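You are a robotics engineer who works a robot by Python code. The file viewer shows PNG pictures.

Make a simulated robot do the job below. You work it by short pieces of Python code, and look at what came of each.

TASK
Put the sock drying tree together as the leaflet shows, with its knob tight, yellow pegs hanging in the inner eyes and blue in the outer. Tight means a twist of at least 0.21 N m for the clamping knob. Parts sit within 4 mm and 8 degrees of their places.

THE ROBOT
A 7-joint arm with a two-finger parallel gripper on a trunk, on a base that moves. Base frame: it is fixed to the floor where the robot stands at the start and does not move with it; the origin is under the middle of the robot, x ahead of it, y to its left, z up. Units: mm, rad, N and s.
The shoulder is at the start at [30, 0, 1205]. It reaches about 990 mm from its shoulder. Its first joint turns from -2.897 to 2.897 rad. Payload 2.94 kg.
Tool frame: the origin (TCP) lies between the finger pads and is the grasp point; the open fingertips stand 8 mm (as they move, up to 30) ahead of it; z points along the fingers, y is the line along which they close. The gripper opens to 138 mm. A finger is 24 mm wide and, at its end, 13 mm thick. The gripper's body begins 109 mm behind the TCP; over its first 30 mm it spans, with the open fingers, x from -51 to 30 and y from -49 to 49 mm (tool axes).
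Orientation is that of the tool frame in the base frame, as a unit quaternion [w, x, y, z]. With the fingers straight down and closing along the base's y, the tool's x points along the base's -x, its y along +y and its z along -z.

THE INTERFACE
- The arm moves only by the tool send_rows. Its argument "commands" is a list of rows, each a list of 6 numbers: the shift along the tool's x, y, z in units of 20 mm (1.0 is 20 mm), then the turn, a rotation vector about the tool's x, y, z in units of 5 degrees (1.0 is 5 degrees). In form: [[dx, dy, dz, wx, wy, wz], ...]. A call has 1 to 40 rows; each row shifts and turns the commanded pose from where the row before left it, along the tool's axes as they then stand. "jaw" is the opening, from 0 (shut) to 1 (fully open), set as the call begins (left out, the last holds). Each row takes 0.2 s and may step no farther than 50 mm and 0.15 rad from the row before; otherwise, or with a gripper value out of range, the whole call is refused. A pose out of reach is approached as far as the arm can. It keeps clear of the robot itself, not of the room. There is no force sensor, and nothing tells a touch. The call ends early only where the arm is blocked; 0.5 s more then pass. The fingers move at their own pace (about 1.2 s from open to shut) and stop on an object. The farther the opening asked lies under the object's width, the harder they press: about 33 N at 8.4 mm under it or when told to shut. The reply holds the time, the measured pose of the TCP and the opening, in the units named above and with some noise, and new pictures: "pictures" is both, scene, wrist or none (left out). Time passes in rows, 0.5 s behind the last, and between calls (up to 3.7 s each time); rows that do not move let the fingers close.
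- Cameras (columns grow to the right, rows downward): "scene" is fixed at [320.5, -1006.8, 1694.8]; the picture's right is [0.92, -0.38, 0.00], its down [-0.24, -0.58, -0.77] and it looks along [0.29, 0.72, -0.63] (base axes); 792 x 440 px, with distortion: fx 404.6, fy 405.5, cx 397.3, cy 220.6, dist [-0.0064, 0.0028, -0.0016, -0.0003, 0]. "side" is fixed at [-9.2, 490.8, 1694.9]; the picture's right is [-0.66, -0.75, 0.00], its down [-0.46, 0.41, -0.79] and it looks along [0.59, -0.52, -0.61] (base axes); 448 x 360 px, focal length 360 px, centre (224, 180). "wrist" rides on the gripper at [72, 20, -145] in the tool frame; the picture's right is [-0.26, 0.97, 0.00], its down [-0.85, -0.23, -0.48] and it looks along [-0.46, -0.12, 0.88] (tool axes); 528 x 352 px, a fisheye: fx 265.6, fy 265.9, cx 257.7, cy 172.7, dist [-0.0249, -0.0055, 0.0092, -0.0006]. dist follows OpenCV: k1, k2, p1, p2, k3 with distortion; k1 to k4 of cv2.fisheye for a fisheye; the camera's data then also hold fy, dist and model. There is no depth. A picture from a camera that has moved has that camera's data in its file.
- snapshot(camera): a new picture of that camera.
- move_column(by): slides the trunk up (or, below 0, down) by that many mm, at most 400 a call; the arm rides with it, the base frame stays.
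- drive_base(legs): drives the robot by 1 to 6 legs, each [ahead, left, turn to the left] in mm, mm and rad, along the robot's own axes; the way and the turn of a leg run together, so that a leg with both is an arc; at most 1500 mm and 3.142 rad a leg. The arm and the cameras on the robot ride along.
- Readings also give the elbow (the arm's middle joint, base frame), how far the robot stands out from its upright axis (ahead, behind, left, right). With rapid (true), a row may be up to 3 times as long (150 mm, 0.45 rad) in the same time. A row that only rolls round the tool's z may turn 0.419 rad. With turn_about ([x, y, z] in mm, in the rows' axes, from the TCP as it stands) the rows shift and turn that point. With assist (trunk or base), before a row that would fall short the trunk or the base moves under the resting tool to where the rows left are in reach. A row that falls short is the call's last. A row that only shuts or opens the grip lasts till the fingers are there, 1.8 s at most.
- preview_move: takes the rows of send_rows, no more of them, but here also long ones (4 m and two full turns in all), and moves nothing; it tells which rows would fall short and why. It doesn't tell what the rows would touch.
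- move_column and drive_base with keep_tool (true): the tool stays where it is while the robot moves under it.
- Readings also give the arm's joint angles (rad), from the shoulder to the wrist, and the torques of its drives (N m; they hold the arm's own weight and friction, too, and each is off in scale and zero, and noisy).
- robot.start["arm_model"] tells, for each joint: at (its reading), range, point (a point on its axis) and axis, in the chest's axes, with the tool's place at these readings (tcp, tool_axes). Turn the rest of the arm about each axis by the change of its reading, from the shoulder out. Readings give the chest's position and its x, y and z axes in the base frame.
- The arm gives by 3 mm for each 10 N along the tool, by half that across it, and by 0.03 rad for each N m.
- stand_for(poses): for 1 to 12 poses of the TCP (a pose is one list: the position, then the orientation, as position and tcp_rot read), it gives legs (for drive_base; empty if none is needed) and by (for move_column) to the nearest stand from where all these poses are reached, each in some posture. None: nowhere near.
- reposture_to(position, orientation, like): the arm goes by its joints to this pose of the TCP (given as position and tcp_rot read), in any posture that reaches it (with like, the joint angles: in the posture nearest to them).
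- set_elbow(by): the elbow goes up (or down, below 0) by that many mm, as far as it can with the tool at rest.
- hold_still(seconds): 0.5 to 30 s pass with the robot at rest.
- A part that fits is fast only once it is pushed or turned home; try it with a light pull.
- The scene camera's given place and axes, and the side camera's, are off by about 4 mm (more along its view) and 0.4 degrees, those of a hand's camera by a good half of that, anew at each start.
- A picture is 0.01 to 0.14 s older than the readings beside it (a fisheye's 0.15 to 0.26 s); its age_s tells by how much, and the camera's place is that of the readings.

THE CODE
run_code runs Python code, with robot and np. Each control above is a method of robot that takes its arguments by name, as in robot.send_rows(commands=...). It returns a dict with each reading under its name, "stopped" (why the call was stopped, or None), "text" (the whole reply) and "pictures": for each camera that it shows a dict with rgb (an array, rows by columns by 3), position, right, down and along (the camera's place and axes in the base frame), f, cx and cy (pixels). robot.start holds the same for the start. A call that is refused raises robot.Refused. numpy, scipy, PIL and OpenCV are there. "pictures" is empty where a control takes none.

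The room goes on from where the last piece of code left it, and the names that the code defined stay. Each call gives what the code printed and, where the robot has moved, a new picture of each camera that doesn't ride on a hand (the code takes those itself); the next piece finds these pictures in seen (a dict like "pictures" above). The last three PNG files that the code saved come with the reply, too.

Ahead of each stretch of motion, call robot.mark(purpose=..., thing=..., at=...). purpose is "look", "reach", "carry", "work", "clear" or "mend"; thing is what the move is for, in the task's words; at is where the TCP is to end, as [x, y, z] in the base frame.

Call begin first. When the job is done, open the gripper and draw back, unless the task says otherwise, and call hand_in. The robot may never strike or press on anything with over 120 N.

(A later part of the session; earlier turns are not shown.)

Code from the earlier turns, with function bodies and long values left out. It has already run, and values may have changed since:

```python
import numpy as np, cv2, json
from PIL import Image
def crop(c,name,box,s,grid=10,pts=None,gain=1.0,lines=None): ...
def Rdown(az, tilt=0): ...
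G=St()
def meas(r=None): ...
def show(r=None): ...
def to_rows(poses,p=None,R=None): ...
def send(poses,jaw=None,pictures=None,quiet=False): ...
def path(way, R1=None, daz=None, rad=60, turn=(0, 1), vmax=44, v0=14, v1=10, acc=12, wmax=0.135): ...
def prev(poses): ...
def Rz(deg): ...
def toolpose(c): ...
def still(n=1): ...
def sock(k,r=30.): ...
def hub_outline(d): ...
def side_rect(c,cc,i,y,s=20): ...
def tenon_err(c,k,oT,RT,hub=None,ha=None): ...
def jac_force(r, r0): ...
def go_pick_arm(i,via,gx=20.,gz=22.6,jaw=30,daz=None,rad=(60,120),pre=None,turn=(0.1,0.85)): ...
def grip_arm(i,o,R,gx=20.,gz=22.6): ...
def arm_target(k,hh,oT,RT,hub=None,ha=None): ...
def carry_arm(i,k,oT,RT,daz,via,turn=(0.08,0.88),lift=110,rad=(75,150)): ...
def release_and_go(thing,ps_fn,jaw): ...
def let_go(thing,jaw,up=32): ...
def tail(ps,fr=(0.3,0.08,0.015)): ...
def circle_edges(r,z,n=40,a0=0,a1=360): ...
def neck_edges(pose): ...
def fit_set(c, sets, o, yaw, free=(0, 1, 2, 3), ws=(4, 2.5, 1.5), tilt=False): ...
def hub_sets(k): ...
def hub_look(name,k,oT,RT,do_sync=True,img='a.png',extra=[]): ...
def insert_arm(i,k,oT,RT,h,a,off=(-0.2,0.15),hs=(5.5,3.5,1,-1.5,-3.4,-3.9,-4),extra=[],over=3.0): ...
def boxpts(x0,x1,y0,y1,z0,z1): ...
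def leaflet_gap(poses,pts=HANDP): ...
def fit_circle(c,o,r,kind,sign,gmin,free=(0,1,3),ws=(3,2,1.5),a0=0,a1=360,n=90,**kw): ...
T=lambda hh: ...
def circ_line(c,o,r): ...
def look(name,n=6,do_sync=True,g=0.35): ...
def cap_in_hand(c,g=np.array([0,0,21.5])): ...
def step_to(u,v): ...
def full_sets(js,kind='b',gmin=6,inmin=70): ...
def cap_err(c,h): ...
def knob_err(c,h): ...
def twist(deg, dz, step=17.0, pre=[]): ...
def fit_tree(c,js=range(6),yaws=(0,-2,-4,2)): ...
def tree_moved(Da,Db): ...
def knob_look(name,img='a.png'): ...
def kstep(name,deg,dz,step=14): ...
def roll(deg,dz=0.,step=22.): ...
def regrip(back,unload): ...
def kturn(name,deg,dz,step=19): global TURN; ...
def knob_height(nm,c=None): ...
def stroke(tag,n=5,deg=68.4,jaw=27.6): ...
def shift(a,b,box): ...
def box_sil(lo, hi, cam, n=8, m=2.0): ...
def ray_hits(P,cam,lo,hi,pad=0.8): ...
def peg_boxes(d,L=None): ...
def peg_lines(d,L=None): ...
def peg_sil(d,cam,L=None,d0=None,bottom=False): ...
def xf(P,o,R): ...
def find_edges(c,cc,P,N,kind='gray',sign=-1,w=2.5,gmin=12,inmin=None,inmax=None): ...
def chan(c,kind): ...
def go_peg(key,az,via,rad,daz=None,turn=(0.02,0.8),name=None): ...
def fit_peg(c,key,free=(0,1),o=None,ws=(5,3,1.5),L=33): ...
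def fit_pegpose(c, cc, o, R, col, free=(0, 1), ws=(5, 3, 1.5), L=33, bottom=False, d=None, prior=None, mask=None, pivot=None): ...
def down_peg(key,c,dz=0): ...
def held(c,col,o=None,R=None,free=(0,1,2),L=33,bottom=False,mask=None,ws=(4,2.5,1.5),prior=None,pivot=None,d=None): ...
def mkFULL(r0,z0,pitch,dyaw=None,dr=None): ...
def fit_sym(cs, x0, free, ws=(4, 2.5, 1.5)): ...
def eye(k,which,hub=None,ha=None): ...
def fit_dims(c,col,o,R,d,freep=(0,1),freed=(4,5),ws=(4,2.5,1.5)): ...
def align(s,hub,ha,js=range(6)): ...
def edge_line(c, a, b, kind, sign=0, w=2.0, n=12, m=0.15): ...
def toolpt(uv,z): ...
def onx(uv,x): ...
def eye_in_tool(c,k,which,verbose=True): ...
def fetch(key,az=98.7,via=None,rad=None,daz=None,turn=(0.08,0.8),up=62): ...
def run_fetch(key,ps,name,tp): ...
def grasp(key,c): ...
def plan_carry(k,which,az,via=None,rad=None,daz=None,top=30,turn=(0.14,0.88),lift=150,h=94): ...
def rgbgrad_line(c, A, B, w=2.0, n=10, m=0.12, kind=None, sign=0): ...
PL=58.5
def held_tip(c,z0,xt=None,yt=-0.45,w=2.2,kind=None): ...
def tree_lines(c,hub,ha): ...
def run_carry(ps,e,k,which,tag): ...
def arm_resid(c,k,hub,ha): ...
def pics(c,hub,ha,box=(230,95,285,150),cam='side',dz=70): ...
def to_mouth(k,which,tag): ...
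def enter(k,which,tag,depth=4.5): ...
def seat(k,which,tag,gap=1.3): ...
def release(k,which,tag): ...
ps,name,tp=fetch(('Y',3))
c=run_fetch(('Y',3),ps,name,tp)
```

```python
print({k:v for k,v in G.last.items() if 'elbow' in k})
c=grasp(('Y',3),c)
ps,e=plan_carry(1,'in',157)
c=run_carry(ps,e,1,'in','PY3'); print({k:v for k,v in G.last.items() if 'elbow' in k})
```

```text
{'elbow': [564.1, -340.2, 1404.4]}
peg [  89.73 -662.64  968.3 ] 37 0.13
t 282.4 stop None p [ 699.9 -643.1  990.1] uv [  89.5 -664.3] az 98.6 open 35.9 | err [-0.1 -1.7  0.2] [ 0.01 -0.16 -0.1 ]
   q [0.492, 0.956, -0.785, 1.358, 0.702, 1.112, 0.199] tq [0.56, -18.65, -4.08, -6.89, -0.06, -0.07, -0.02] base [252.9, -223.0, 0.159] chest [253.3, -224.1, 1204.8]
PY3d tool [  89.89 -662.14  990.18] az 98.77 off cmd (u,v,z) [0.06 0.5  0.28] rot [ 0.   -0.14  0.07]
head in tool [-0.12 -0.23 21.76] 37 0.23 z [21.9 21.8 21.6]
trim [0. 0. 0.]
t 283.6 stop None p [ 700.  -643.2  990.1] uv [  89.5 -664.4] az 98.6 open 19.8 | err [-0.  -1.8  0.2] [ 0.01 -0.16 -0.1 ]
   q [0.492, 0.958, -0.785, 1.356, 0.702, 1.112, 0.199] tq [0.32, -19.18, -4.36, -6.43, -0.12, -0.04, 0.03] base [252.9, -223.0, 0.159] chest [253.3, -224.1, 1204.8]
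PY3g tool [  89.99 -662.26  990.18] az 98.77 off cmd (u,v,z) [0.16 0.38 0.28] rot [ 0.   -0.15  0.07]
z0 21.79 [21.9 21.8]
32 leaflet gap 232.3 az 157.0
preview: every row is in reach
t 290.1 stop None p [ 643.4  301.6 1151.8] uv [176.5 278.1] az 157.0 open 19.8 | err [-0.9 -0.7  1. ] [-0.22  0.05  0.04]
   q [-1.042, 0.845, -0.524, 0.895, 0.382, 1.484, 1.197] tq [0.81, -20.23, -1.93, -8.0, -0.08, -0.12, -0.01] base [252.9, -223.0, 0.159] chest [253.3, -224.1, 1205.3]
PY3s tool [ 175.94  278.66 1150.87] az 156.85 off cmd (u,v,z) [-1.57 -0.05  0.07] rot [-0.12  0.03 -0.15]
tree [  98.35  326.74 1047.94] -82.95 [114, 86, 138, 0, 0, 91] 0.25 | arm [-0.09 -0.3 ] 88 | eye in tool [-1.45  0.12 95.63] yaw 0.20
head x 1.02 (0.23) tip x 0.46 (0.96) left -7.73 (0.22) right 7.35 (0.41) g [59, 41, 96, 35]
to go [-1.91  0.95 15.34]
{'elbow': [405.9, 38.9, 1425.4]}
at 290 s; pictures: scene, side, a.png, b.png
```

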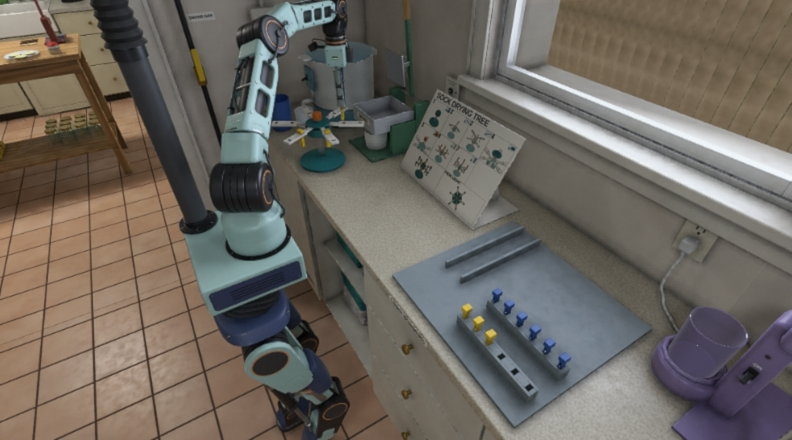

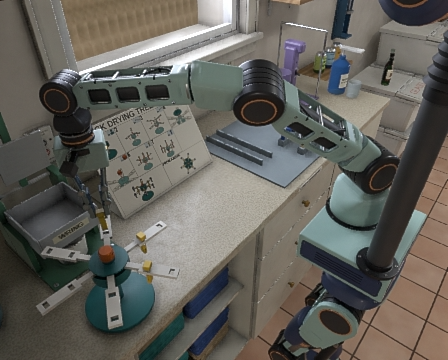

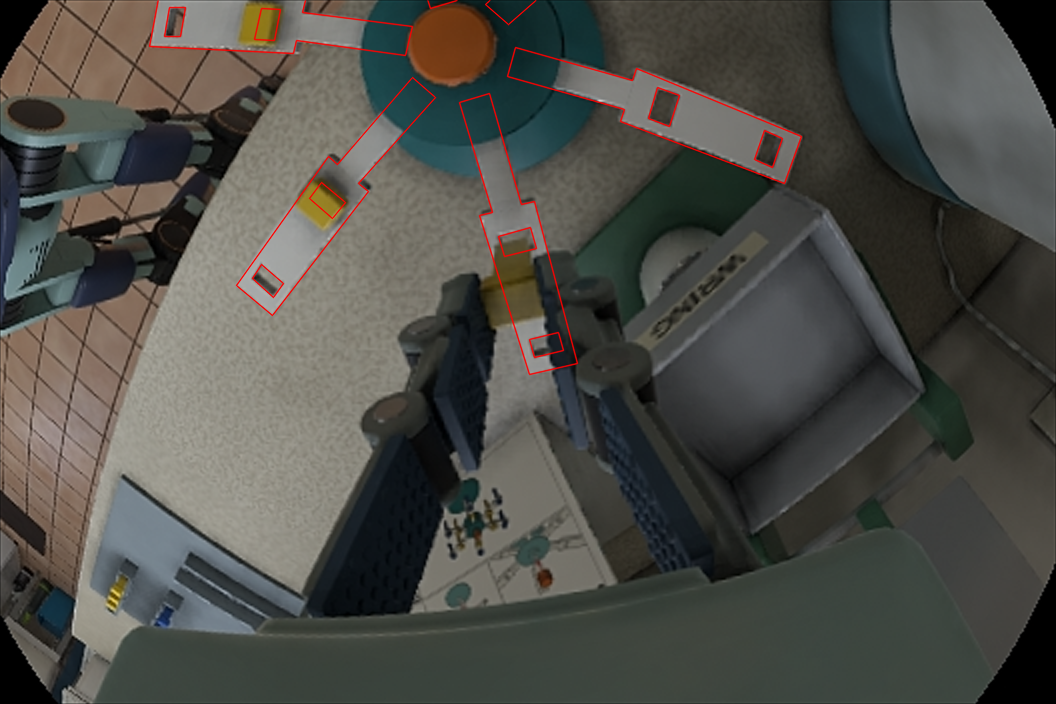

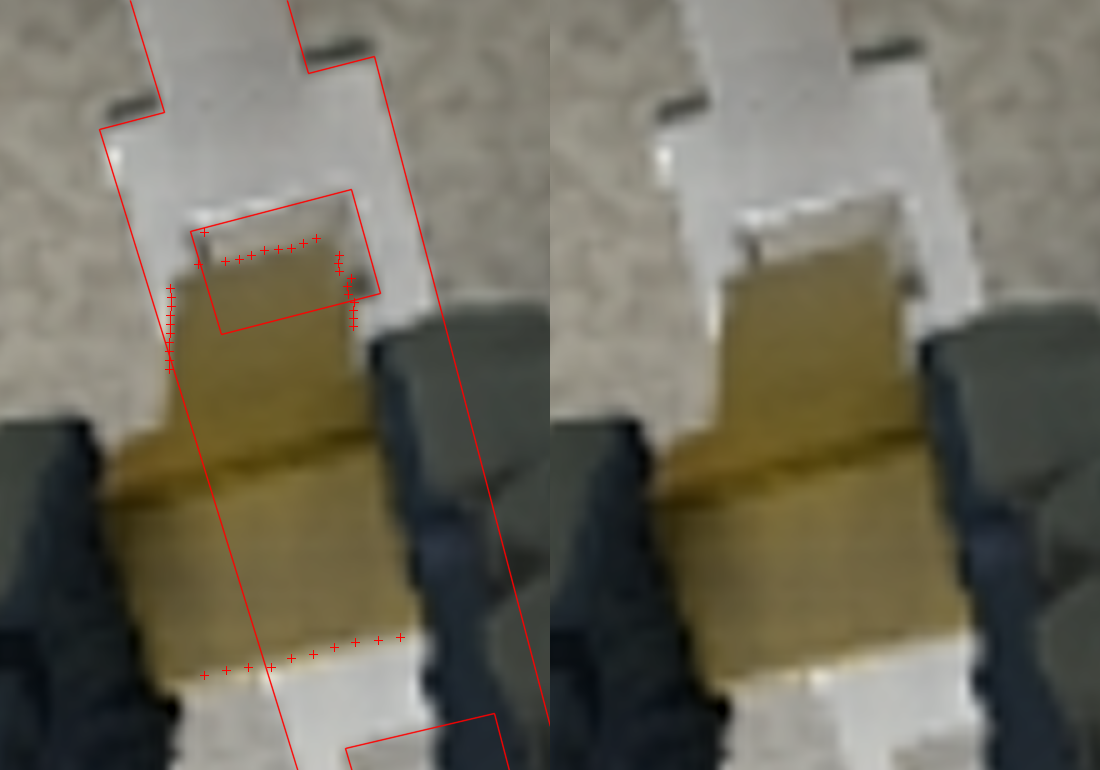

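```python
G.tip=np.array([0.35,-0.6,G.z0+PL]); G.Et[2]-=0.5
c=to_mouth(1,'in','PY3')
```

```text
PY3m tool [ 178.39  278.88 1138.7 ] az 156.92 off cmd (u,v,z) [ 0.54  0.57 -0.33] rot [-0.03  0.04 -0.17]
tree [  98.32  328.37 1046.85] -82.89 [117, 78, 138, 0, 0, 79] 0.27 | arm [-0.09 -0.33] 78 | eye in tool [ 1.33  0.01 84.55] yaw 0.20
to go [0.98 0.61 4.26]
at 291 s; pictures: scene, side, a.png
```

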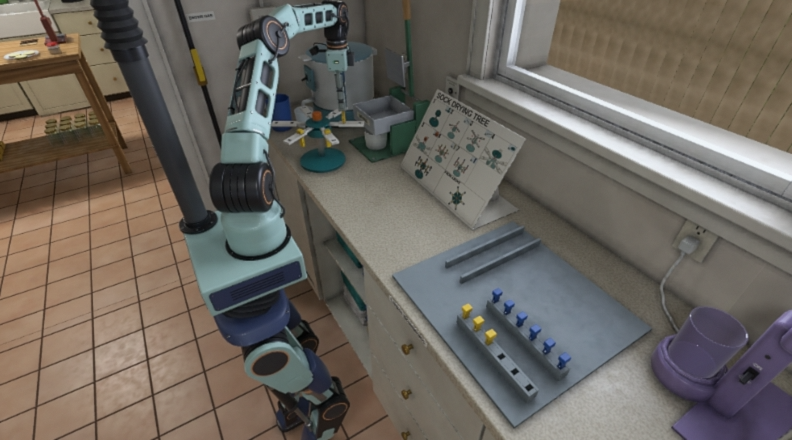

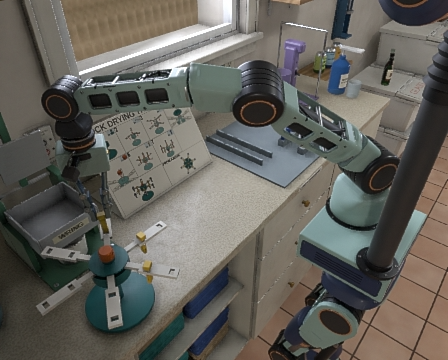

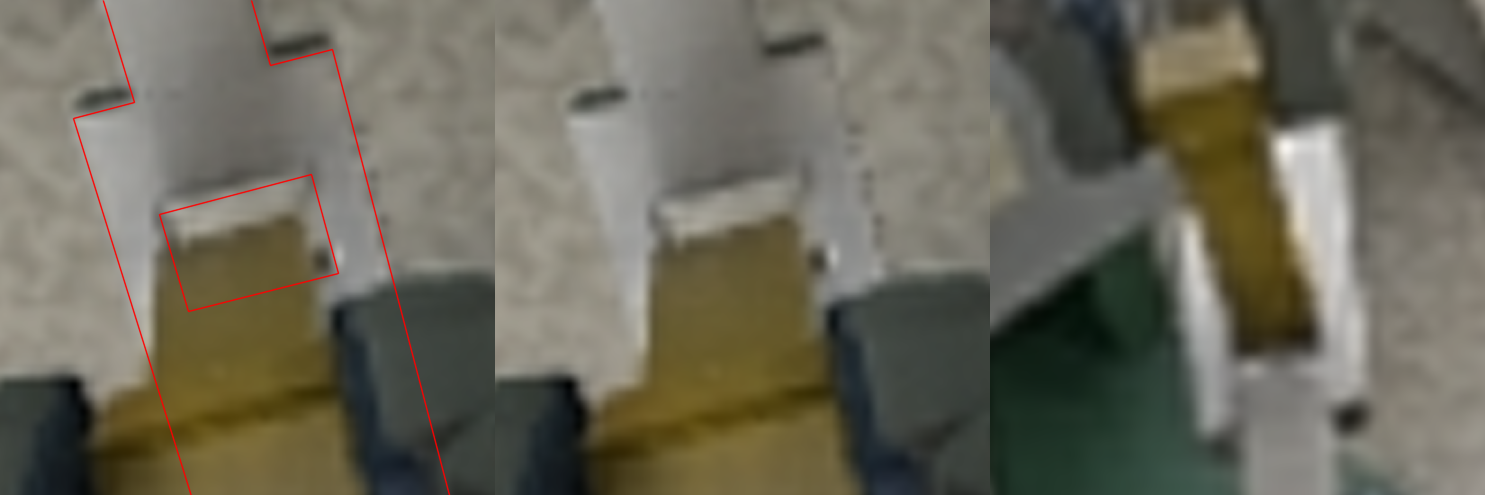

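```python
G.Et[2]-=0.5
c=enter(1,'in','PY3')
```

```text
PY3n tool [ 177.57  278.17 1129.79] az 156.96 off cmd (u,v,z) [ 0.06 -0.81 -0.98] rot [-0.1   0.02 -0.13]
tree [  97.24  326.46 1047.24] -82.83 [114, 89, 136, 0, 0, 78] 0.26 | arm [-0.14 -0.29] 89 | eye in tool [ 1.03 -0.94 75.25] yaw 0.22
F [-0.7 -1.   1.1] to go [ 0.68 -0.34 -5.04] head shift (array([-0.05, -0.01], dtype=float32), 0.997)
at 292 s; pictures: scene, side, a.png
```

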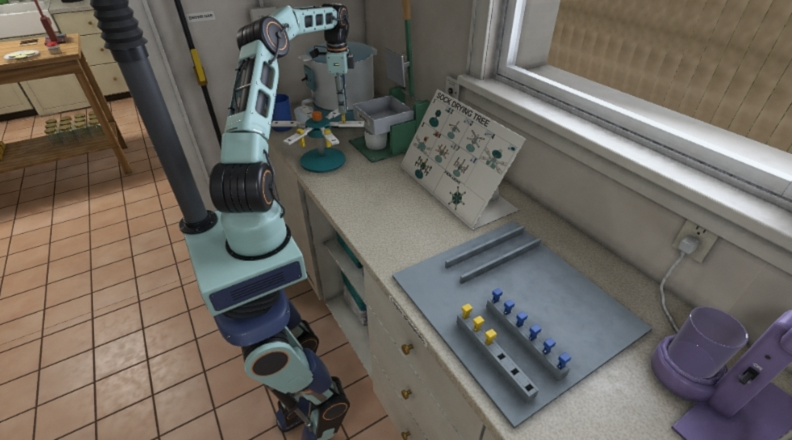

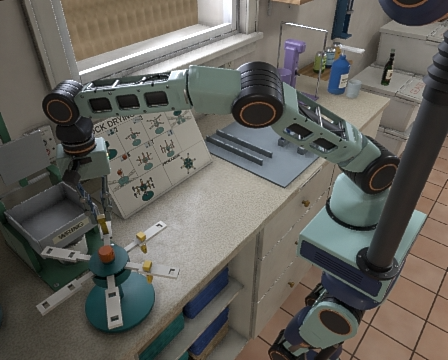

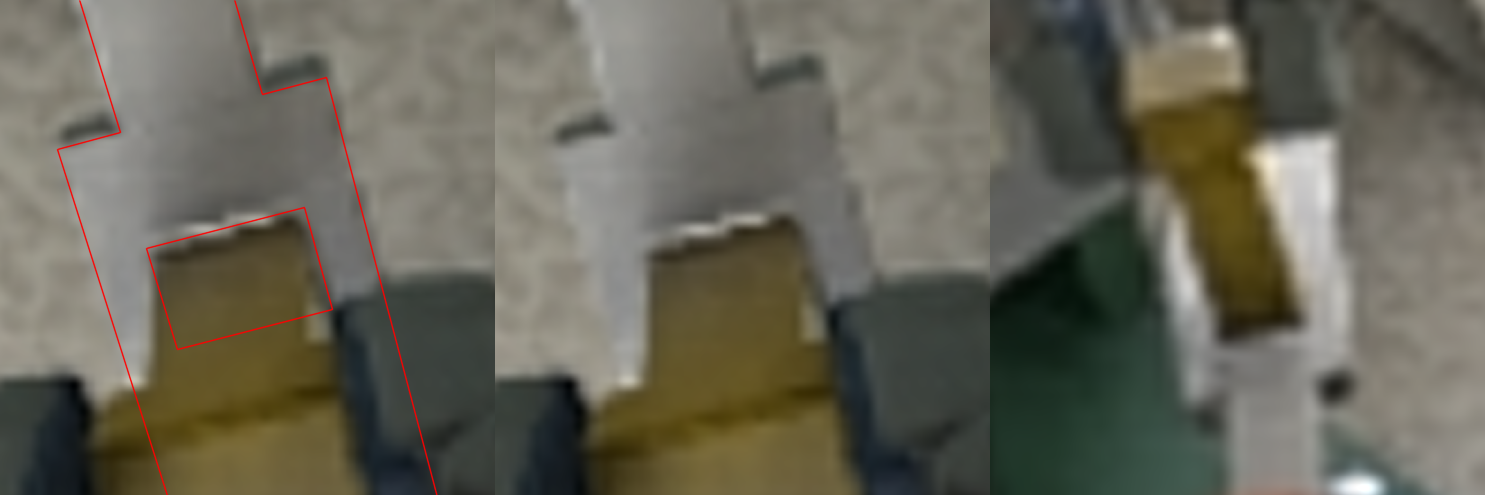

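```python
G.xh=0.8
c=seat(1,'in','PY3')
```

```text
[ 0.16 -0.31 42.16]
PY3p tool [ 178.05  277.12 1089.42] az 156.86 off cmd (u,v,z) [ 0.85 -1.65  0.81] rot [ 0.03 -0.02 -0.22]
tree [  98.51  326.33 1049.42] -82.91 [115, 71, 138, 0, 0, 68] 0.31 | arm [-0.22 -0.83] 79 | eye in tool [ 0.9  -0.61 32.7 ] yaw 0.23
F [-0.8 -0.8  3.9] gap 0.91 by height 1.27 head shift (array([-0.59, -0.26], dtype=float32), 0.9)
at 293 s; pictures: scene, side, a.png
```

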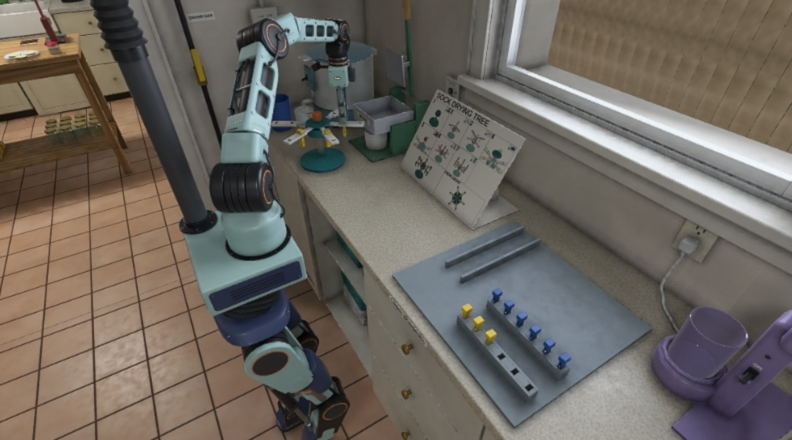

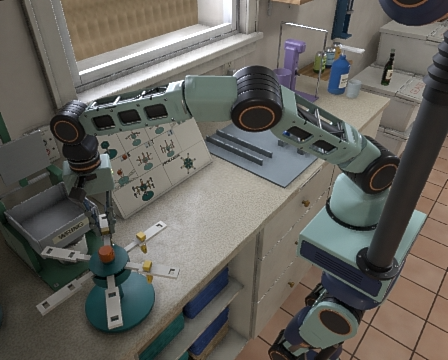

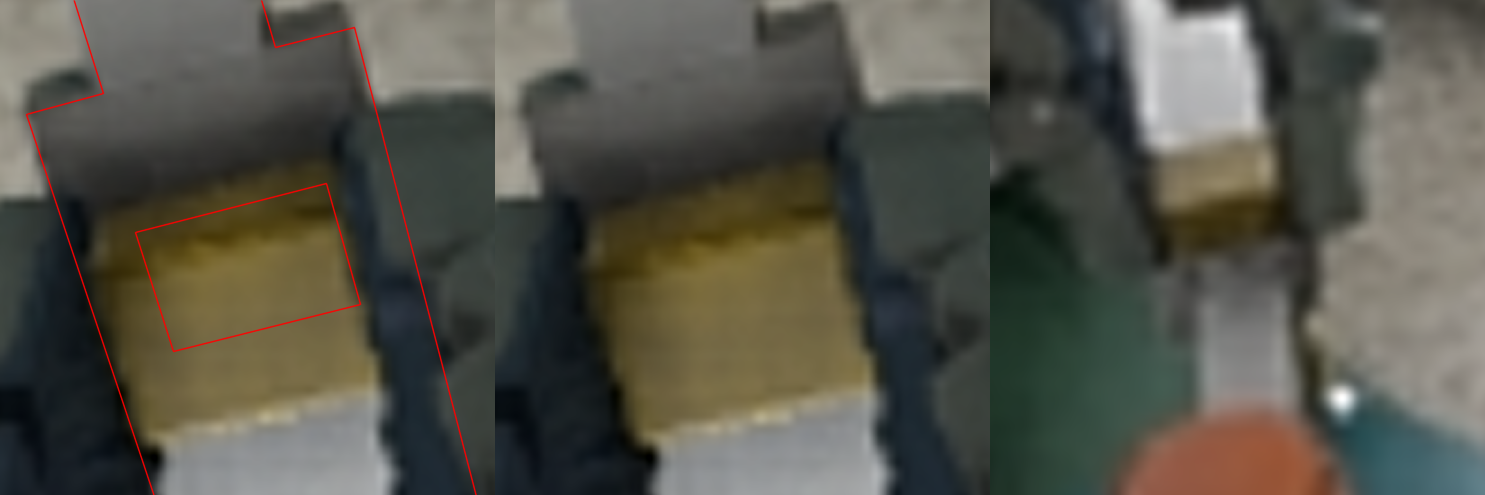

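```python
c=release(1,'in','PY3')
ps,name,tp=fetch(('Y',2)); prev(ps)
c=run_fetch(('Y',2),ps,name,tp); print(G.last['elbow'])
```

```text
PY3r tool [ 177.79  278.97 1088.16] az 157.32 off cmd (u,v,z) [ 0.59  0.2  -0.45] rot [-0.04  0.1   0.24]
tree [  97.66  326.92 1049.34] -82.81 [112, 105, 138, 0, 0, 64] 0.28 | arm [-0.06 -0.24] 106 | eye in tool [ 0.55 -1.17 31.52] yaw -0.13
opening 36.0
28 leaflet gap 212.1
preview: every row is in reach
t 299.9 stop None p [ 695.7 -603.1 1018.1] uv [  91.3 -624.1] az 99.1 open 36.0 | err [1.9 0.  0.5] [0.15 0.17 0.38]
   q [0.407, 0.84, -0.789, 1.484, 0.637, 1.091, 0.237] tq [-0.23, -17.46, -3.97, -6.36, -0.08, -0.14, 0.04] base [252.9, -223.0, 0.159] chest [253.3, -224.1, 1205.2]
PY2h tool [  89.99 -623.98 1019.2 ] az 99.06 off cmd (u,v,z) [ 0.56 -0.17  1.6 ] rot [ 0.15 -0.04  0.36]
peg [  88.93 -622.01  968.3 ] 37 0.18
[553.1, -314.7, 1427.6]
at 300 s; pictures: scene, side, b.png, a.png
```

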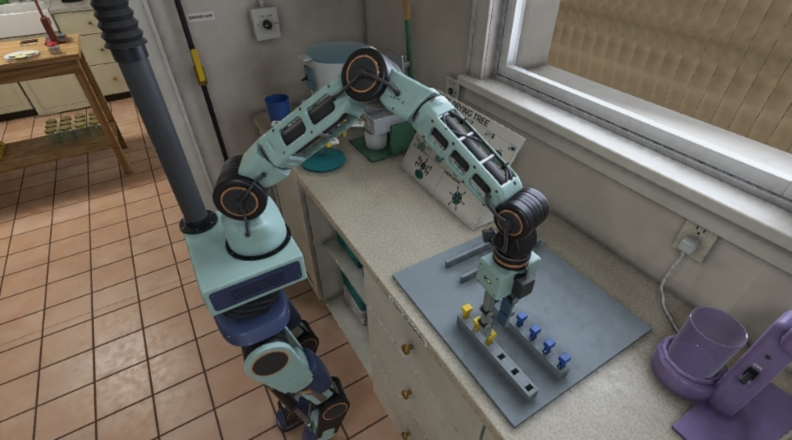

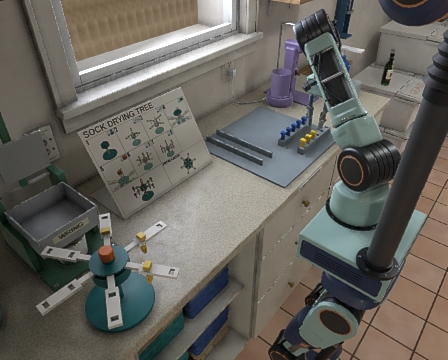

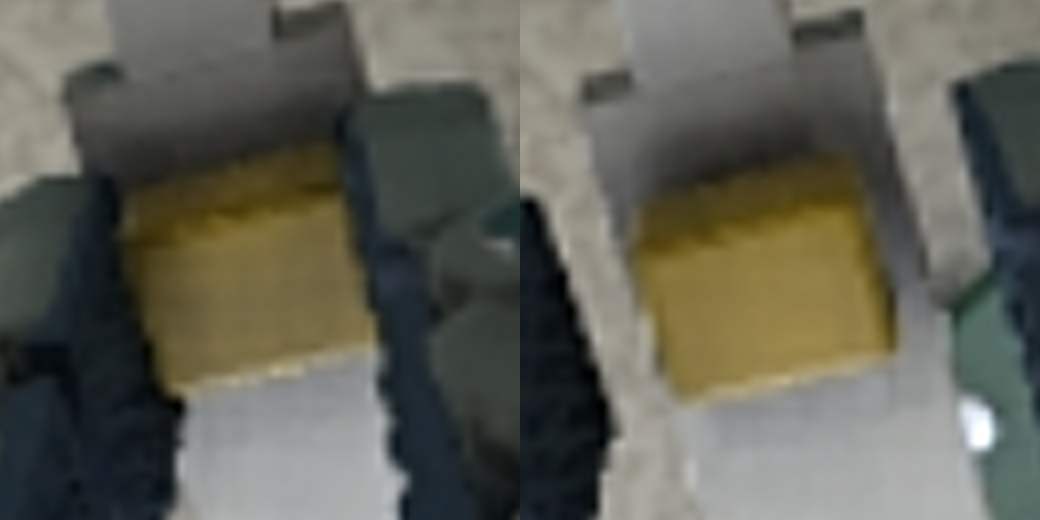

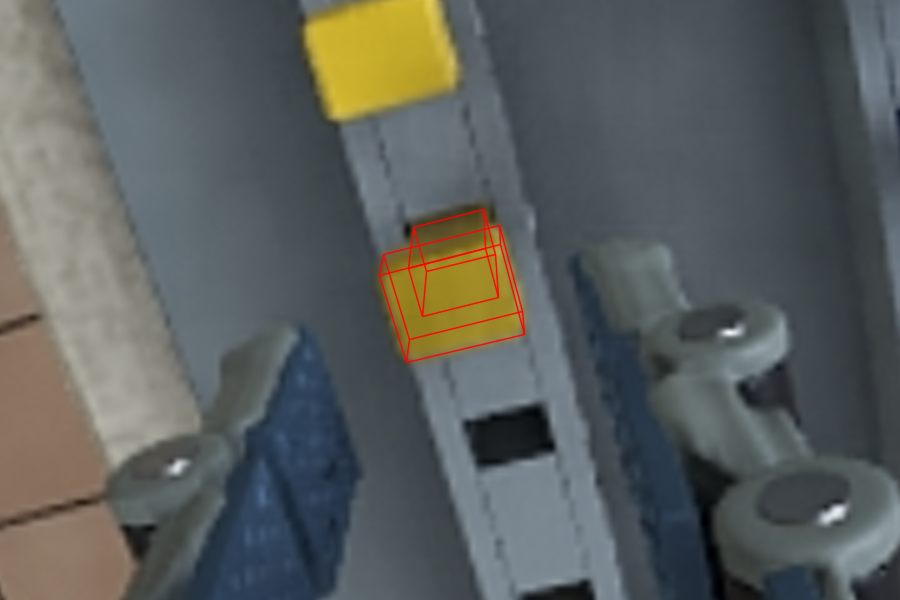

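```python
c=grasp(('Y',2),c)
ps,e=plan_carry(4,'in',157)
c=run_carry(ps,e,4,'in','PY2'); print(G.last['elbow'])
```

```text
peg [  88.93 -622.01  968.3 ] 37 0.18
t 301.2 stop None p [ 694.2 -603.6  989.7] uv [  89.8 -624.4] az 98.5 open 36.0 | err [ 1.1 -2.2 -0.2] [ 0.07  0.09 -0.19]
   q [0.408, 0.88, -0.78, 1.51, 0.679, 1.04, 0.216] tq [0.31, -17.92, -4.0, -5.95, -0.09, -0.16, 0.0] base [252.9, -223.0, 0.159] chest [255.1, -224.6, 1205.8]
PY2d tool [  89.14 -621.97  989.48] az 98.47 off cmd (u,v,z) [ 0.1   0.04 -0.42] rot [ 0.1   0.03 -0.23]
head in tool [ 0.44  0.01 21.39] 37 0.23 z [21.2 21.4 21.6]
trim [0. 0. 0.]
t 302.4 stop None p [ 693.6 -601.7  989.8] uv [  89.5 -622.4] az 98.5 open 19.9 | err [ 0.5 -0.3 -0.1] [ 0.07  0.09 -0.19]
   q [0.407, 0.878, -0.78, 1.511, 0.679, 1.04, 0.218] tq [0.27, -17.64, -4.06, -6.55, -0.08, -0.05, 0.02] base [252.9, -223.0, 0.159] chest [255.1, -224.6, 1205.8]
PY2g tool [  88.41 -622.49  989.19] az 98.49 off cmd (u,v,z) [-0.63 -0.48 -0.71] rot [ 0.17  0.06 -0.21]
z0 21.31 [20.9 21.5]
33 leaflet gap 298.1 az 157.0
preview: every row is in reach
t 309.4 stop None p [ 475.2  376.3 1149.5] uv [ 21.5 377.4] az 156.6 open 19.9 | err [ 1.9  1.4 -1.3] [ 0.14  0.09 -0.43]
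   q [-1.22, 0.77, -0.239, 0.97, 0.169, 1.415, 1.583] tq [0.22, -19.7, -0.62, -8.35, -0.11, -0.18, 0.04] base [252.9, -223.0, 0.159] chest [254.5, -224.8, 1206.6]
PY2s tool [  22.19  376.15 1149.15] az 156.76 off cmd (u,v,z) [ 2.7  -0.15 -1.65] rot [ 0.32  0.09 -0.24]
tree [  99.59  326.56 1047.89] -82.89 [36, 125, 118, 135, 104, 80] 0.21 | arm [-0.17 -0.1 ] 102 | eye in tool [ 0.44 -2.02 93.96] yaw 0.34
head x -1.33 (0.65) tip x -0.95 (0.15) left -7.44 (0.20) right 7.57 (0.21) g [91, 41, 43, 28]
to go [ 1.39 -1.48 14.14]
[346.2, 48.3, 1440.2]
at 309 s; pictures: scene, side, a.png, b.png
```

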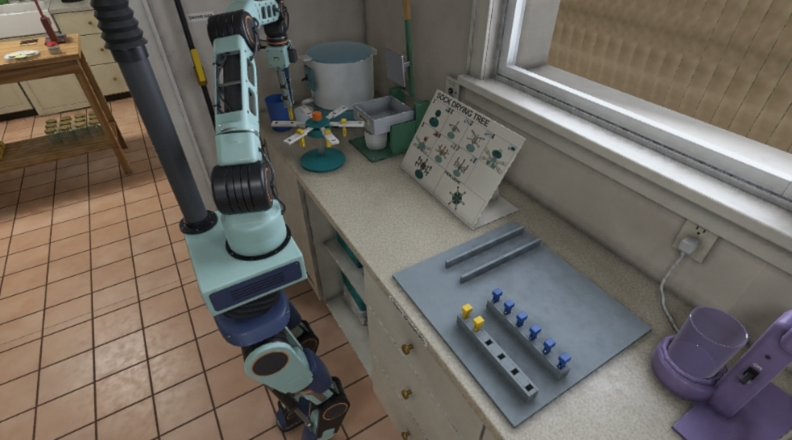

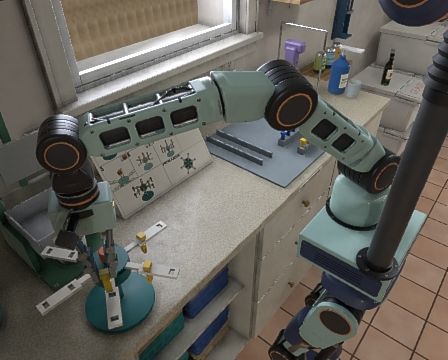

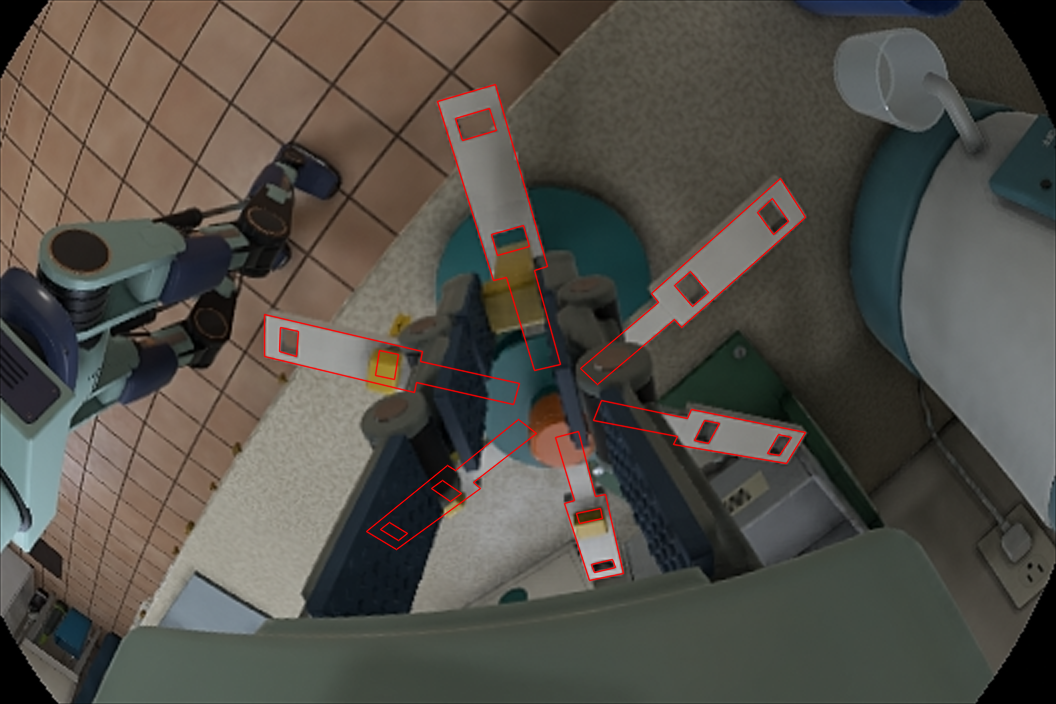

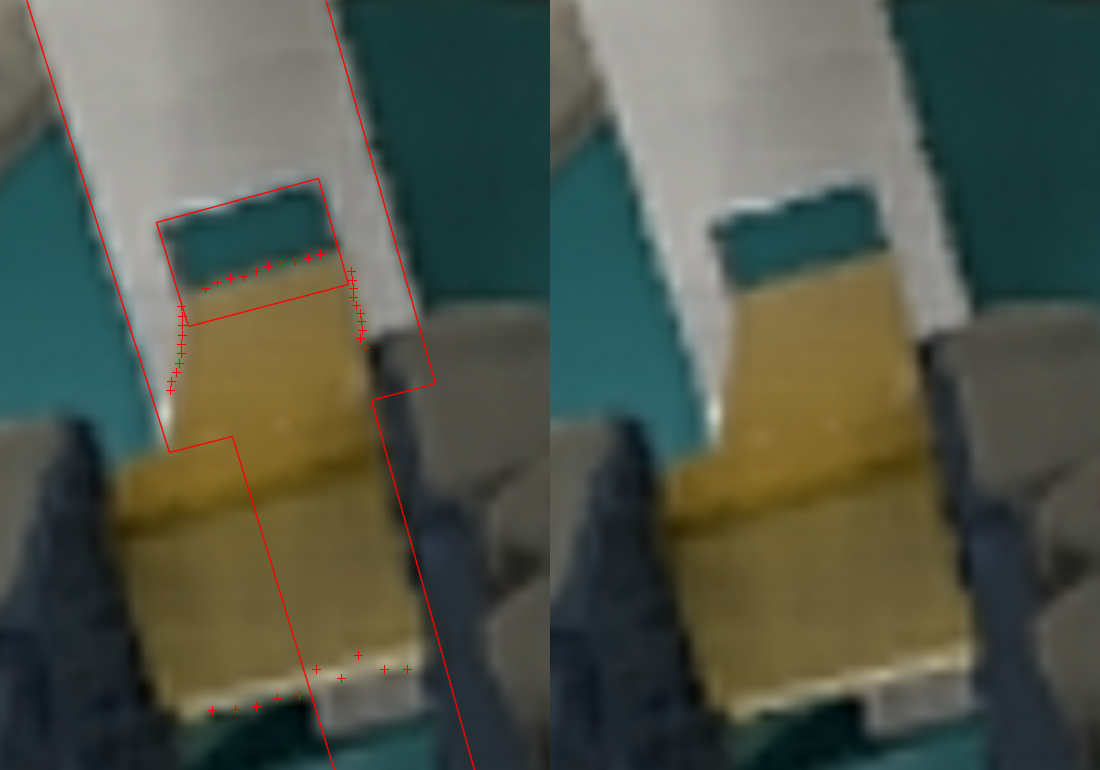

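```python
G.tip=np.array([-1.05,-0.5,G.z0+PL]); G.xh=-1.1
def soften(g=0.35):
    d=G.Et[:2]-G.tip[:2]; G.Et[:2]-=np.sign(d)*np.minimum(np.abs(d)*0.4,g)
soften(); G.Et[2]-=0.5
c=to_mouth(4,'in','PY2'); show()
```

```text
PY2m tool [  19.3   375.95 1138.73] az 157.18 off cmd (u,v,z) [-1.3   0.16  0.22] rot [0.18 0.   0.02]
tree [  98.25  326.92 1046.65] -83.00 [36, 126, 116, 127, 102, 76] 0.21 | arm [-0.08 -0.11] 102 | eye in tool [-0.36 -0.5  84.78] yaw -0.17
to go [ 0.69 -0.    4.97]
t 310.2 stop None p [ 474.3  374.  1138.4] uv [ 20.3 375.2] az 157.3 open 19.9 | err [-0.2 -0.6 -0.1] [0.02 0.06 0.11]
   q [-1.223, 0.768, -0.236, 1.002, 0.168, 1.386, 1.574] tq [0.31, -20.02, -0.61, -8.97, -0.06, -0.14, 0.01] base [252.9, -223.0, 0.159] chest [254.5, -224.8, 1206.6]
at 310 s; pictures: scene, side, a.png
```

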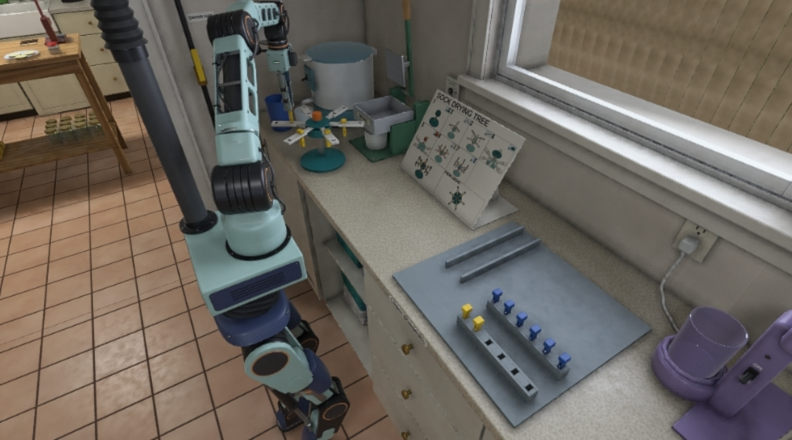

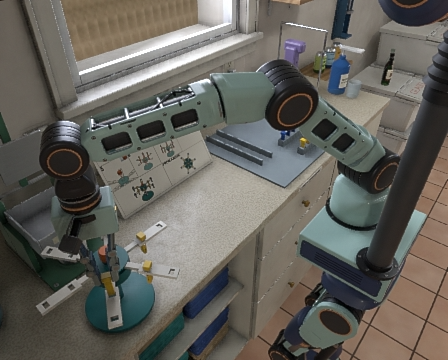

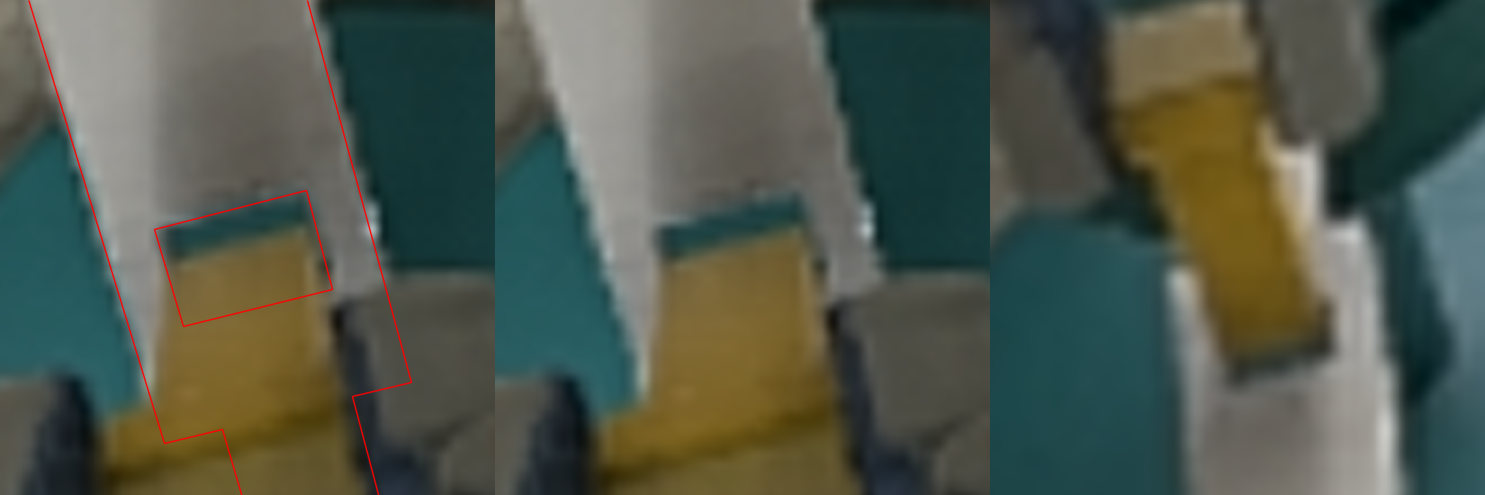

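```python
def free_in(c):
    F=jac_force(G.last,G.r0); sh=shift(G.c0,c,(240,138,274,166)); d=G.Et-G.tip
    return F[2]<3 and np.abs(sh[0]).max()<0.35 and d[2]<-3.5 and abs(d[0])<1.3 and abs(d[1])<0.95
G.Et[2]-=0.7
c=enter(4,'in','PY2')
if free_in(c): c=seat(4,'in','PY2',gap=2.0)
else: print('check')
```

```text
PY2n tool [  20.03  375.91 1130.38] az 157.29 off cmd (u,v,z) [-0.19 -0.12  0.64] rot [0.09 0.03 0.14]
tree [  98.83  326.7  1048.26] -82.86 [42, 98, 118, 134, 98, 84] 0.23 | arm [-0.2  -0.15] 101 | eye in tool [-0.41 -0.74 74.82] yaw -0.15
F [0.4 0.7 0. ] to go [ 0.64 -0.24 -4.99] head shift (array([-0.15,  0.11], dtype=float32), 0.968)
[ 0.48 -0.17 41.51]
PY2p tool [  17.91  376.85 1089.03] az 157.22 off cmd (u,v,z) [-1.79  0.62  0.8 ] rot [0.24 0.06 0.06]
tree [  97.48  327.75 1050.22] -82.97 [60, 28, 100, 128, 85, 78] 0.22 | arm [-0.1   0.02] 85 | eye in tool [-0.85 -0.18 31.51] yaw -0.19
F [0.1 0.2 0.5] gap 0.20 by height 1.60 head shift (array([-0.01, -0.03], dtype=float32), 0.988)
at 313 s; pictures: scene, side, a.png
```

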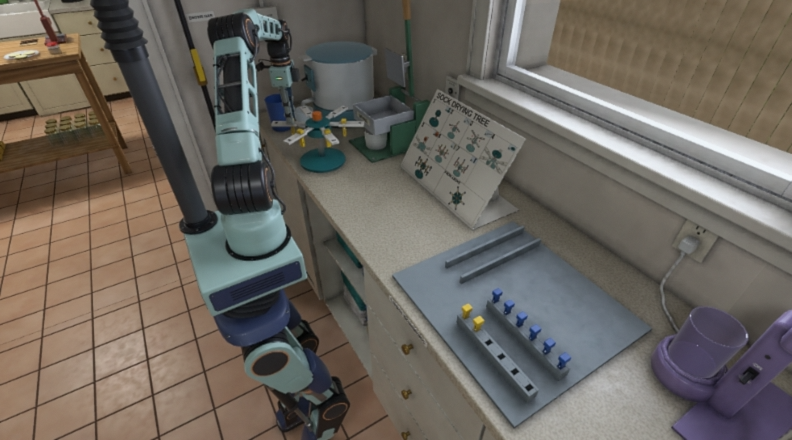

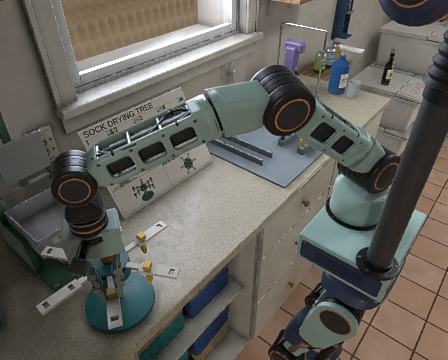

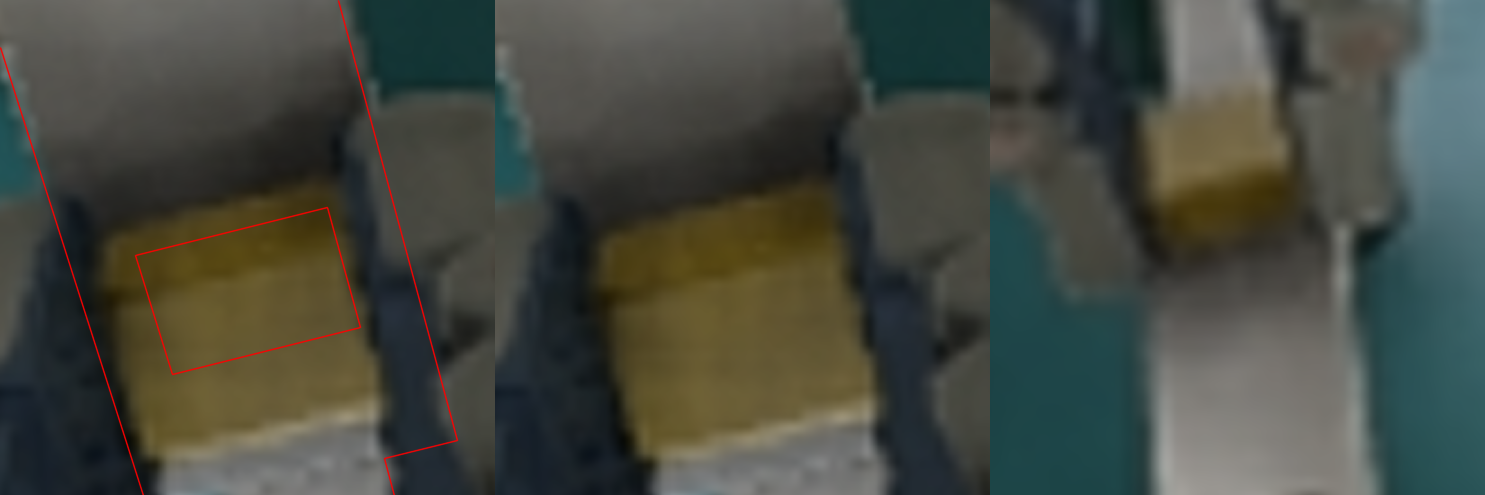

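```python
c=release(4,'in','PY2')
b=np.r_[G.last['robot x, y, heading'][:2],0]
for azd in (45,-45):
  for z in (990,1070,1150,1180):
    ok=0
    for rr in range(660,790,10):
        p=b+Rz(8.7+azd)@np.array([rr,0,0])+[0,0,z]
        mid=b+Rz(8.7+azd)@np.array([600,0,0])+[0,0,z]
        t=robot.preview_move(commands=to_rows([(G.cp+[0,0,60],G.cR),(b+Rz(20)@np.array([500,0,0])+[0,0,1150],Rdown(130)),(mid,Rdown(130)),(p,Rdown(130))]))['text']
        if 'every row' in t: ok=rr
        else: break
    print(azd,z,ok,t[:260])
```

```text
PY2r tool [  17.91  376.91 1088.94] az 157.22 off cmd (u,v,z) [-1.8   0.69  0.7 ] rot [0.22 0.06 0.06]
tree [  97.72  327.56 1049.8 ] -82.94 [70, 31, 86, 121, 112, 87] 0.22 | arm [-0.07 -0.03] 112 | eye in tool [-1.16 -0.27 31.83] yaw -0.15
opening 36.2
45 990 730 would fall short: row 4 (row 4: the arm is stretched; short by 7.0 mm and 0.0 rad; no clear posture reaches the last pose from here; it does with the base 100.0 mm ahead and 0.0 to the left; it does with the tool turned by [0.262, -0.017, 0.0] rad about the ba
45 1070 720 would fall short: row 4 (row 4: the arm is stretched; short by 10.0 mm and 0.0 rad; no clear posture reaches the last pose from here; it does with the base 100.0 mm ahead and 0.0 to the left; it does with the tool turned by [0.262, -0.017, 0.0] rad about the b
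45 1150 700 would fall short: row 4 (row 4: the arm is stretched; short by 11.0 mm and 0.0 rad; no clear posture reaches the last pose from here; it does with the base 100.0 mm ahead and 0.0 to the left; it does with the tool turned by [0.262, -0.017, 0.0] rad about the b
45 1180 690 would fall short: row 4 (row 4: the arm is stretched; short by 11.0 mm and 0.0 rad; no clear posture reaches the last pose from here; it does with the base 100.0 mm ahead and 0.0 to the left; it does with the tool turned by [0.262, -0.017, 0.0] rad about the b
-45 990 730 would fall short: row 4 (row 4: the arm is stretched; short by 7.0 mm and 0.0 rad; no clear posture reaches the last pose from here; it does with the base 100.0 mm ahead and 0.0 to the left; it does with the tool turned by [-0.017, -0.262, 0.0] rad about the b
-45 1070 720 would fall short: row 4 (row 4: the arm is stretched; short by 8.0 mm and 0.0 rad; no clear posture reaches the last pose from here; it does with the base 100.0 mm ahead and 0.0 to the left; it does with the tool turned by [-0.017, -0.262, 0.0] rad about the b
-45 1150 700 would fall short: row 4 (row 4: the arm is stretched; short by 10.0 mm and 0.0 rad; no clear posture reaches the last pose from here; it does with the base 100.0 mm ahead and 0.0 to the left; it does with the tool turned by [-0.192, -0.175, 0.0] rad about the 
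-45 1180 690 would fall short: row 4 (row 4: the arm is stretched; short by 10.0 mm and 0.0 rad; no clear posture reaches the last pose from here; it does with the base 100.0 mm ahead and 0.0 to the left; it does with the tool turned by [-0.192, -0.175, 0.0] rad about the
at 314 s; pictures: scene, side, b.png
```

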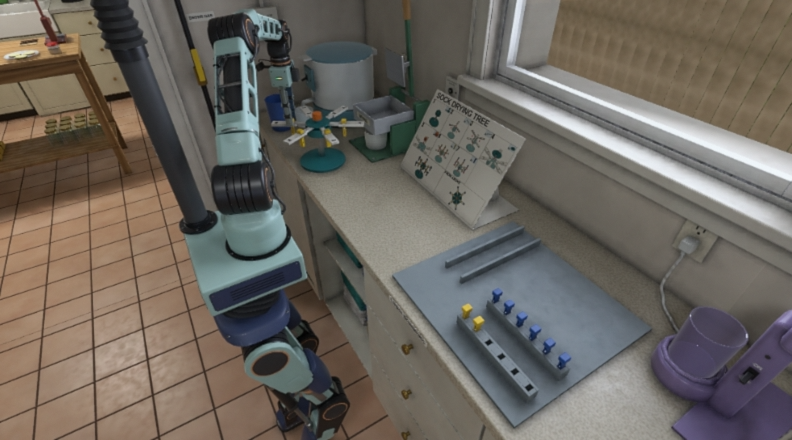

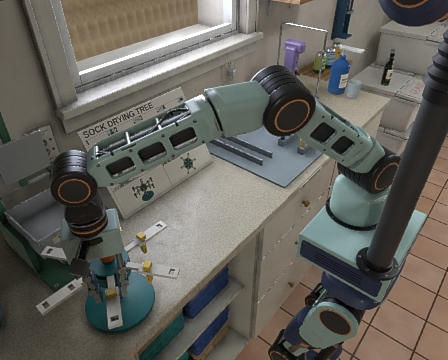

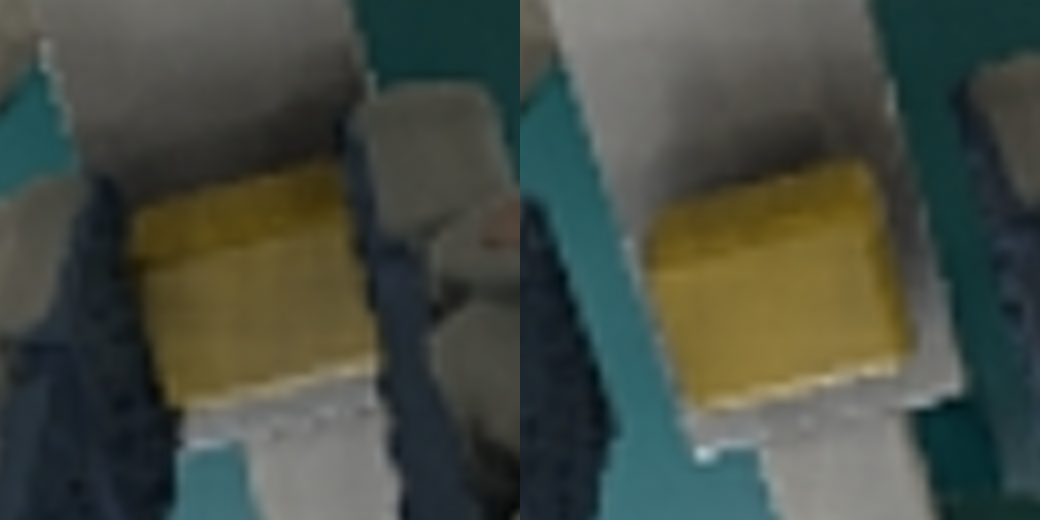

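```python
ps,name,tp=fetch(('Y',1)); prev(ps)
c=run_fetch(('Y',1),ps,name,tp); print(G.last['elbow']); print(G.last['text'])
```

```text
30 leaflet gap 269.9
preview: every row is in reach
t 319.7 stop None p [ 689.1 -564.7 1021.4] uv [  90.6 -585.1] az 98.8 open 36.2 | err [ 1.4 -1.3  3.8] [-0.41  0.05  0.06]
   q [0.314, 0.754, -0.791, 1.627, 0.604, 1.018, 0.276] tq [0.32, -15.94, -3.64, -6.45, -0.1, -0.14, 0.05] base [252.9, -223.0, 0.159] chest [254.5, -224.9, 1206.7]
PY1h tool [  89.77 -585.38 1020.97] az 98.78 off cmd (u,v,z) [ 0.33 -1.72  3.37] rot [-0.29 -0.08  0.08]
peg [  89.9  -583.47  968.3 ] 34 0.26
[540.7, -284.5, 1452.4]
time_s: 319.7
position: [689.1, -564.7, 1021.4]
tcp_rot: [0.002, 0.651, 0.759, -0.003]
opening: 36.2
joint angles: [0.314, 0.754, -0.791, 1.627, 0.604, 1.018, 0.276]
joint torques: [0.32, -15.94, -3.64, -6.45, -0.1, -0.14, 0.05]
elbow: [540.7, -284.5, 1452.4]
joints allow a turn about the tool's z of: [2.967, -4.363]
trunk travel left (down, up): [-426.0, 27.0]
robot x, y, heading: [252.9, -223.0, 0.159]
stands out: [424.0, 283.0, 283.0, 453.0]
chest position: [254.5, -224.9, 1206.7]
chest axes: [[0.9881, 0.1539, 0.0], [-0.1539, 0.9881, 0.0], [0.0, 0.0, 1.0]]
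at 320 s; pictures: scene, side, a.png
```

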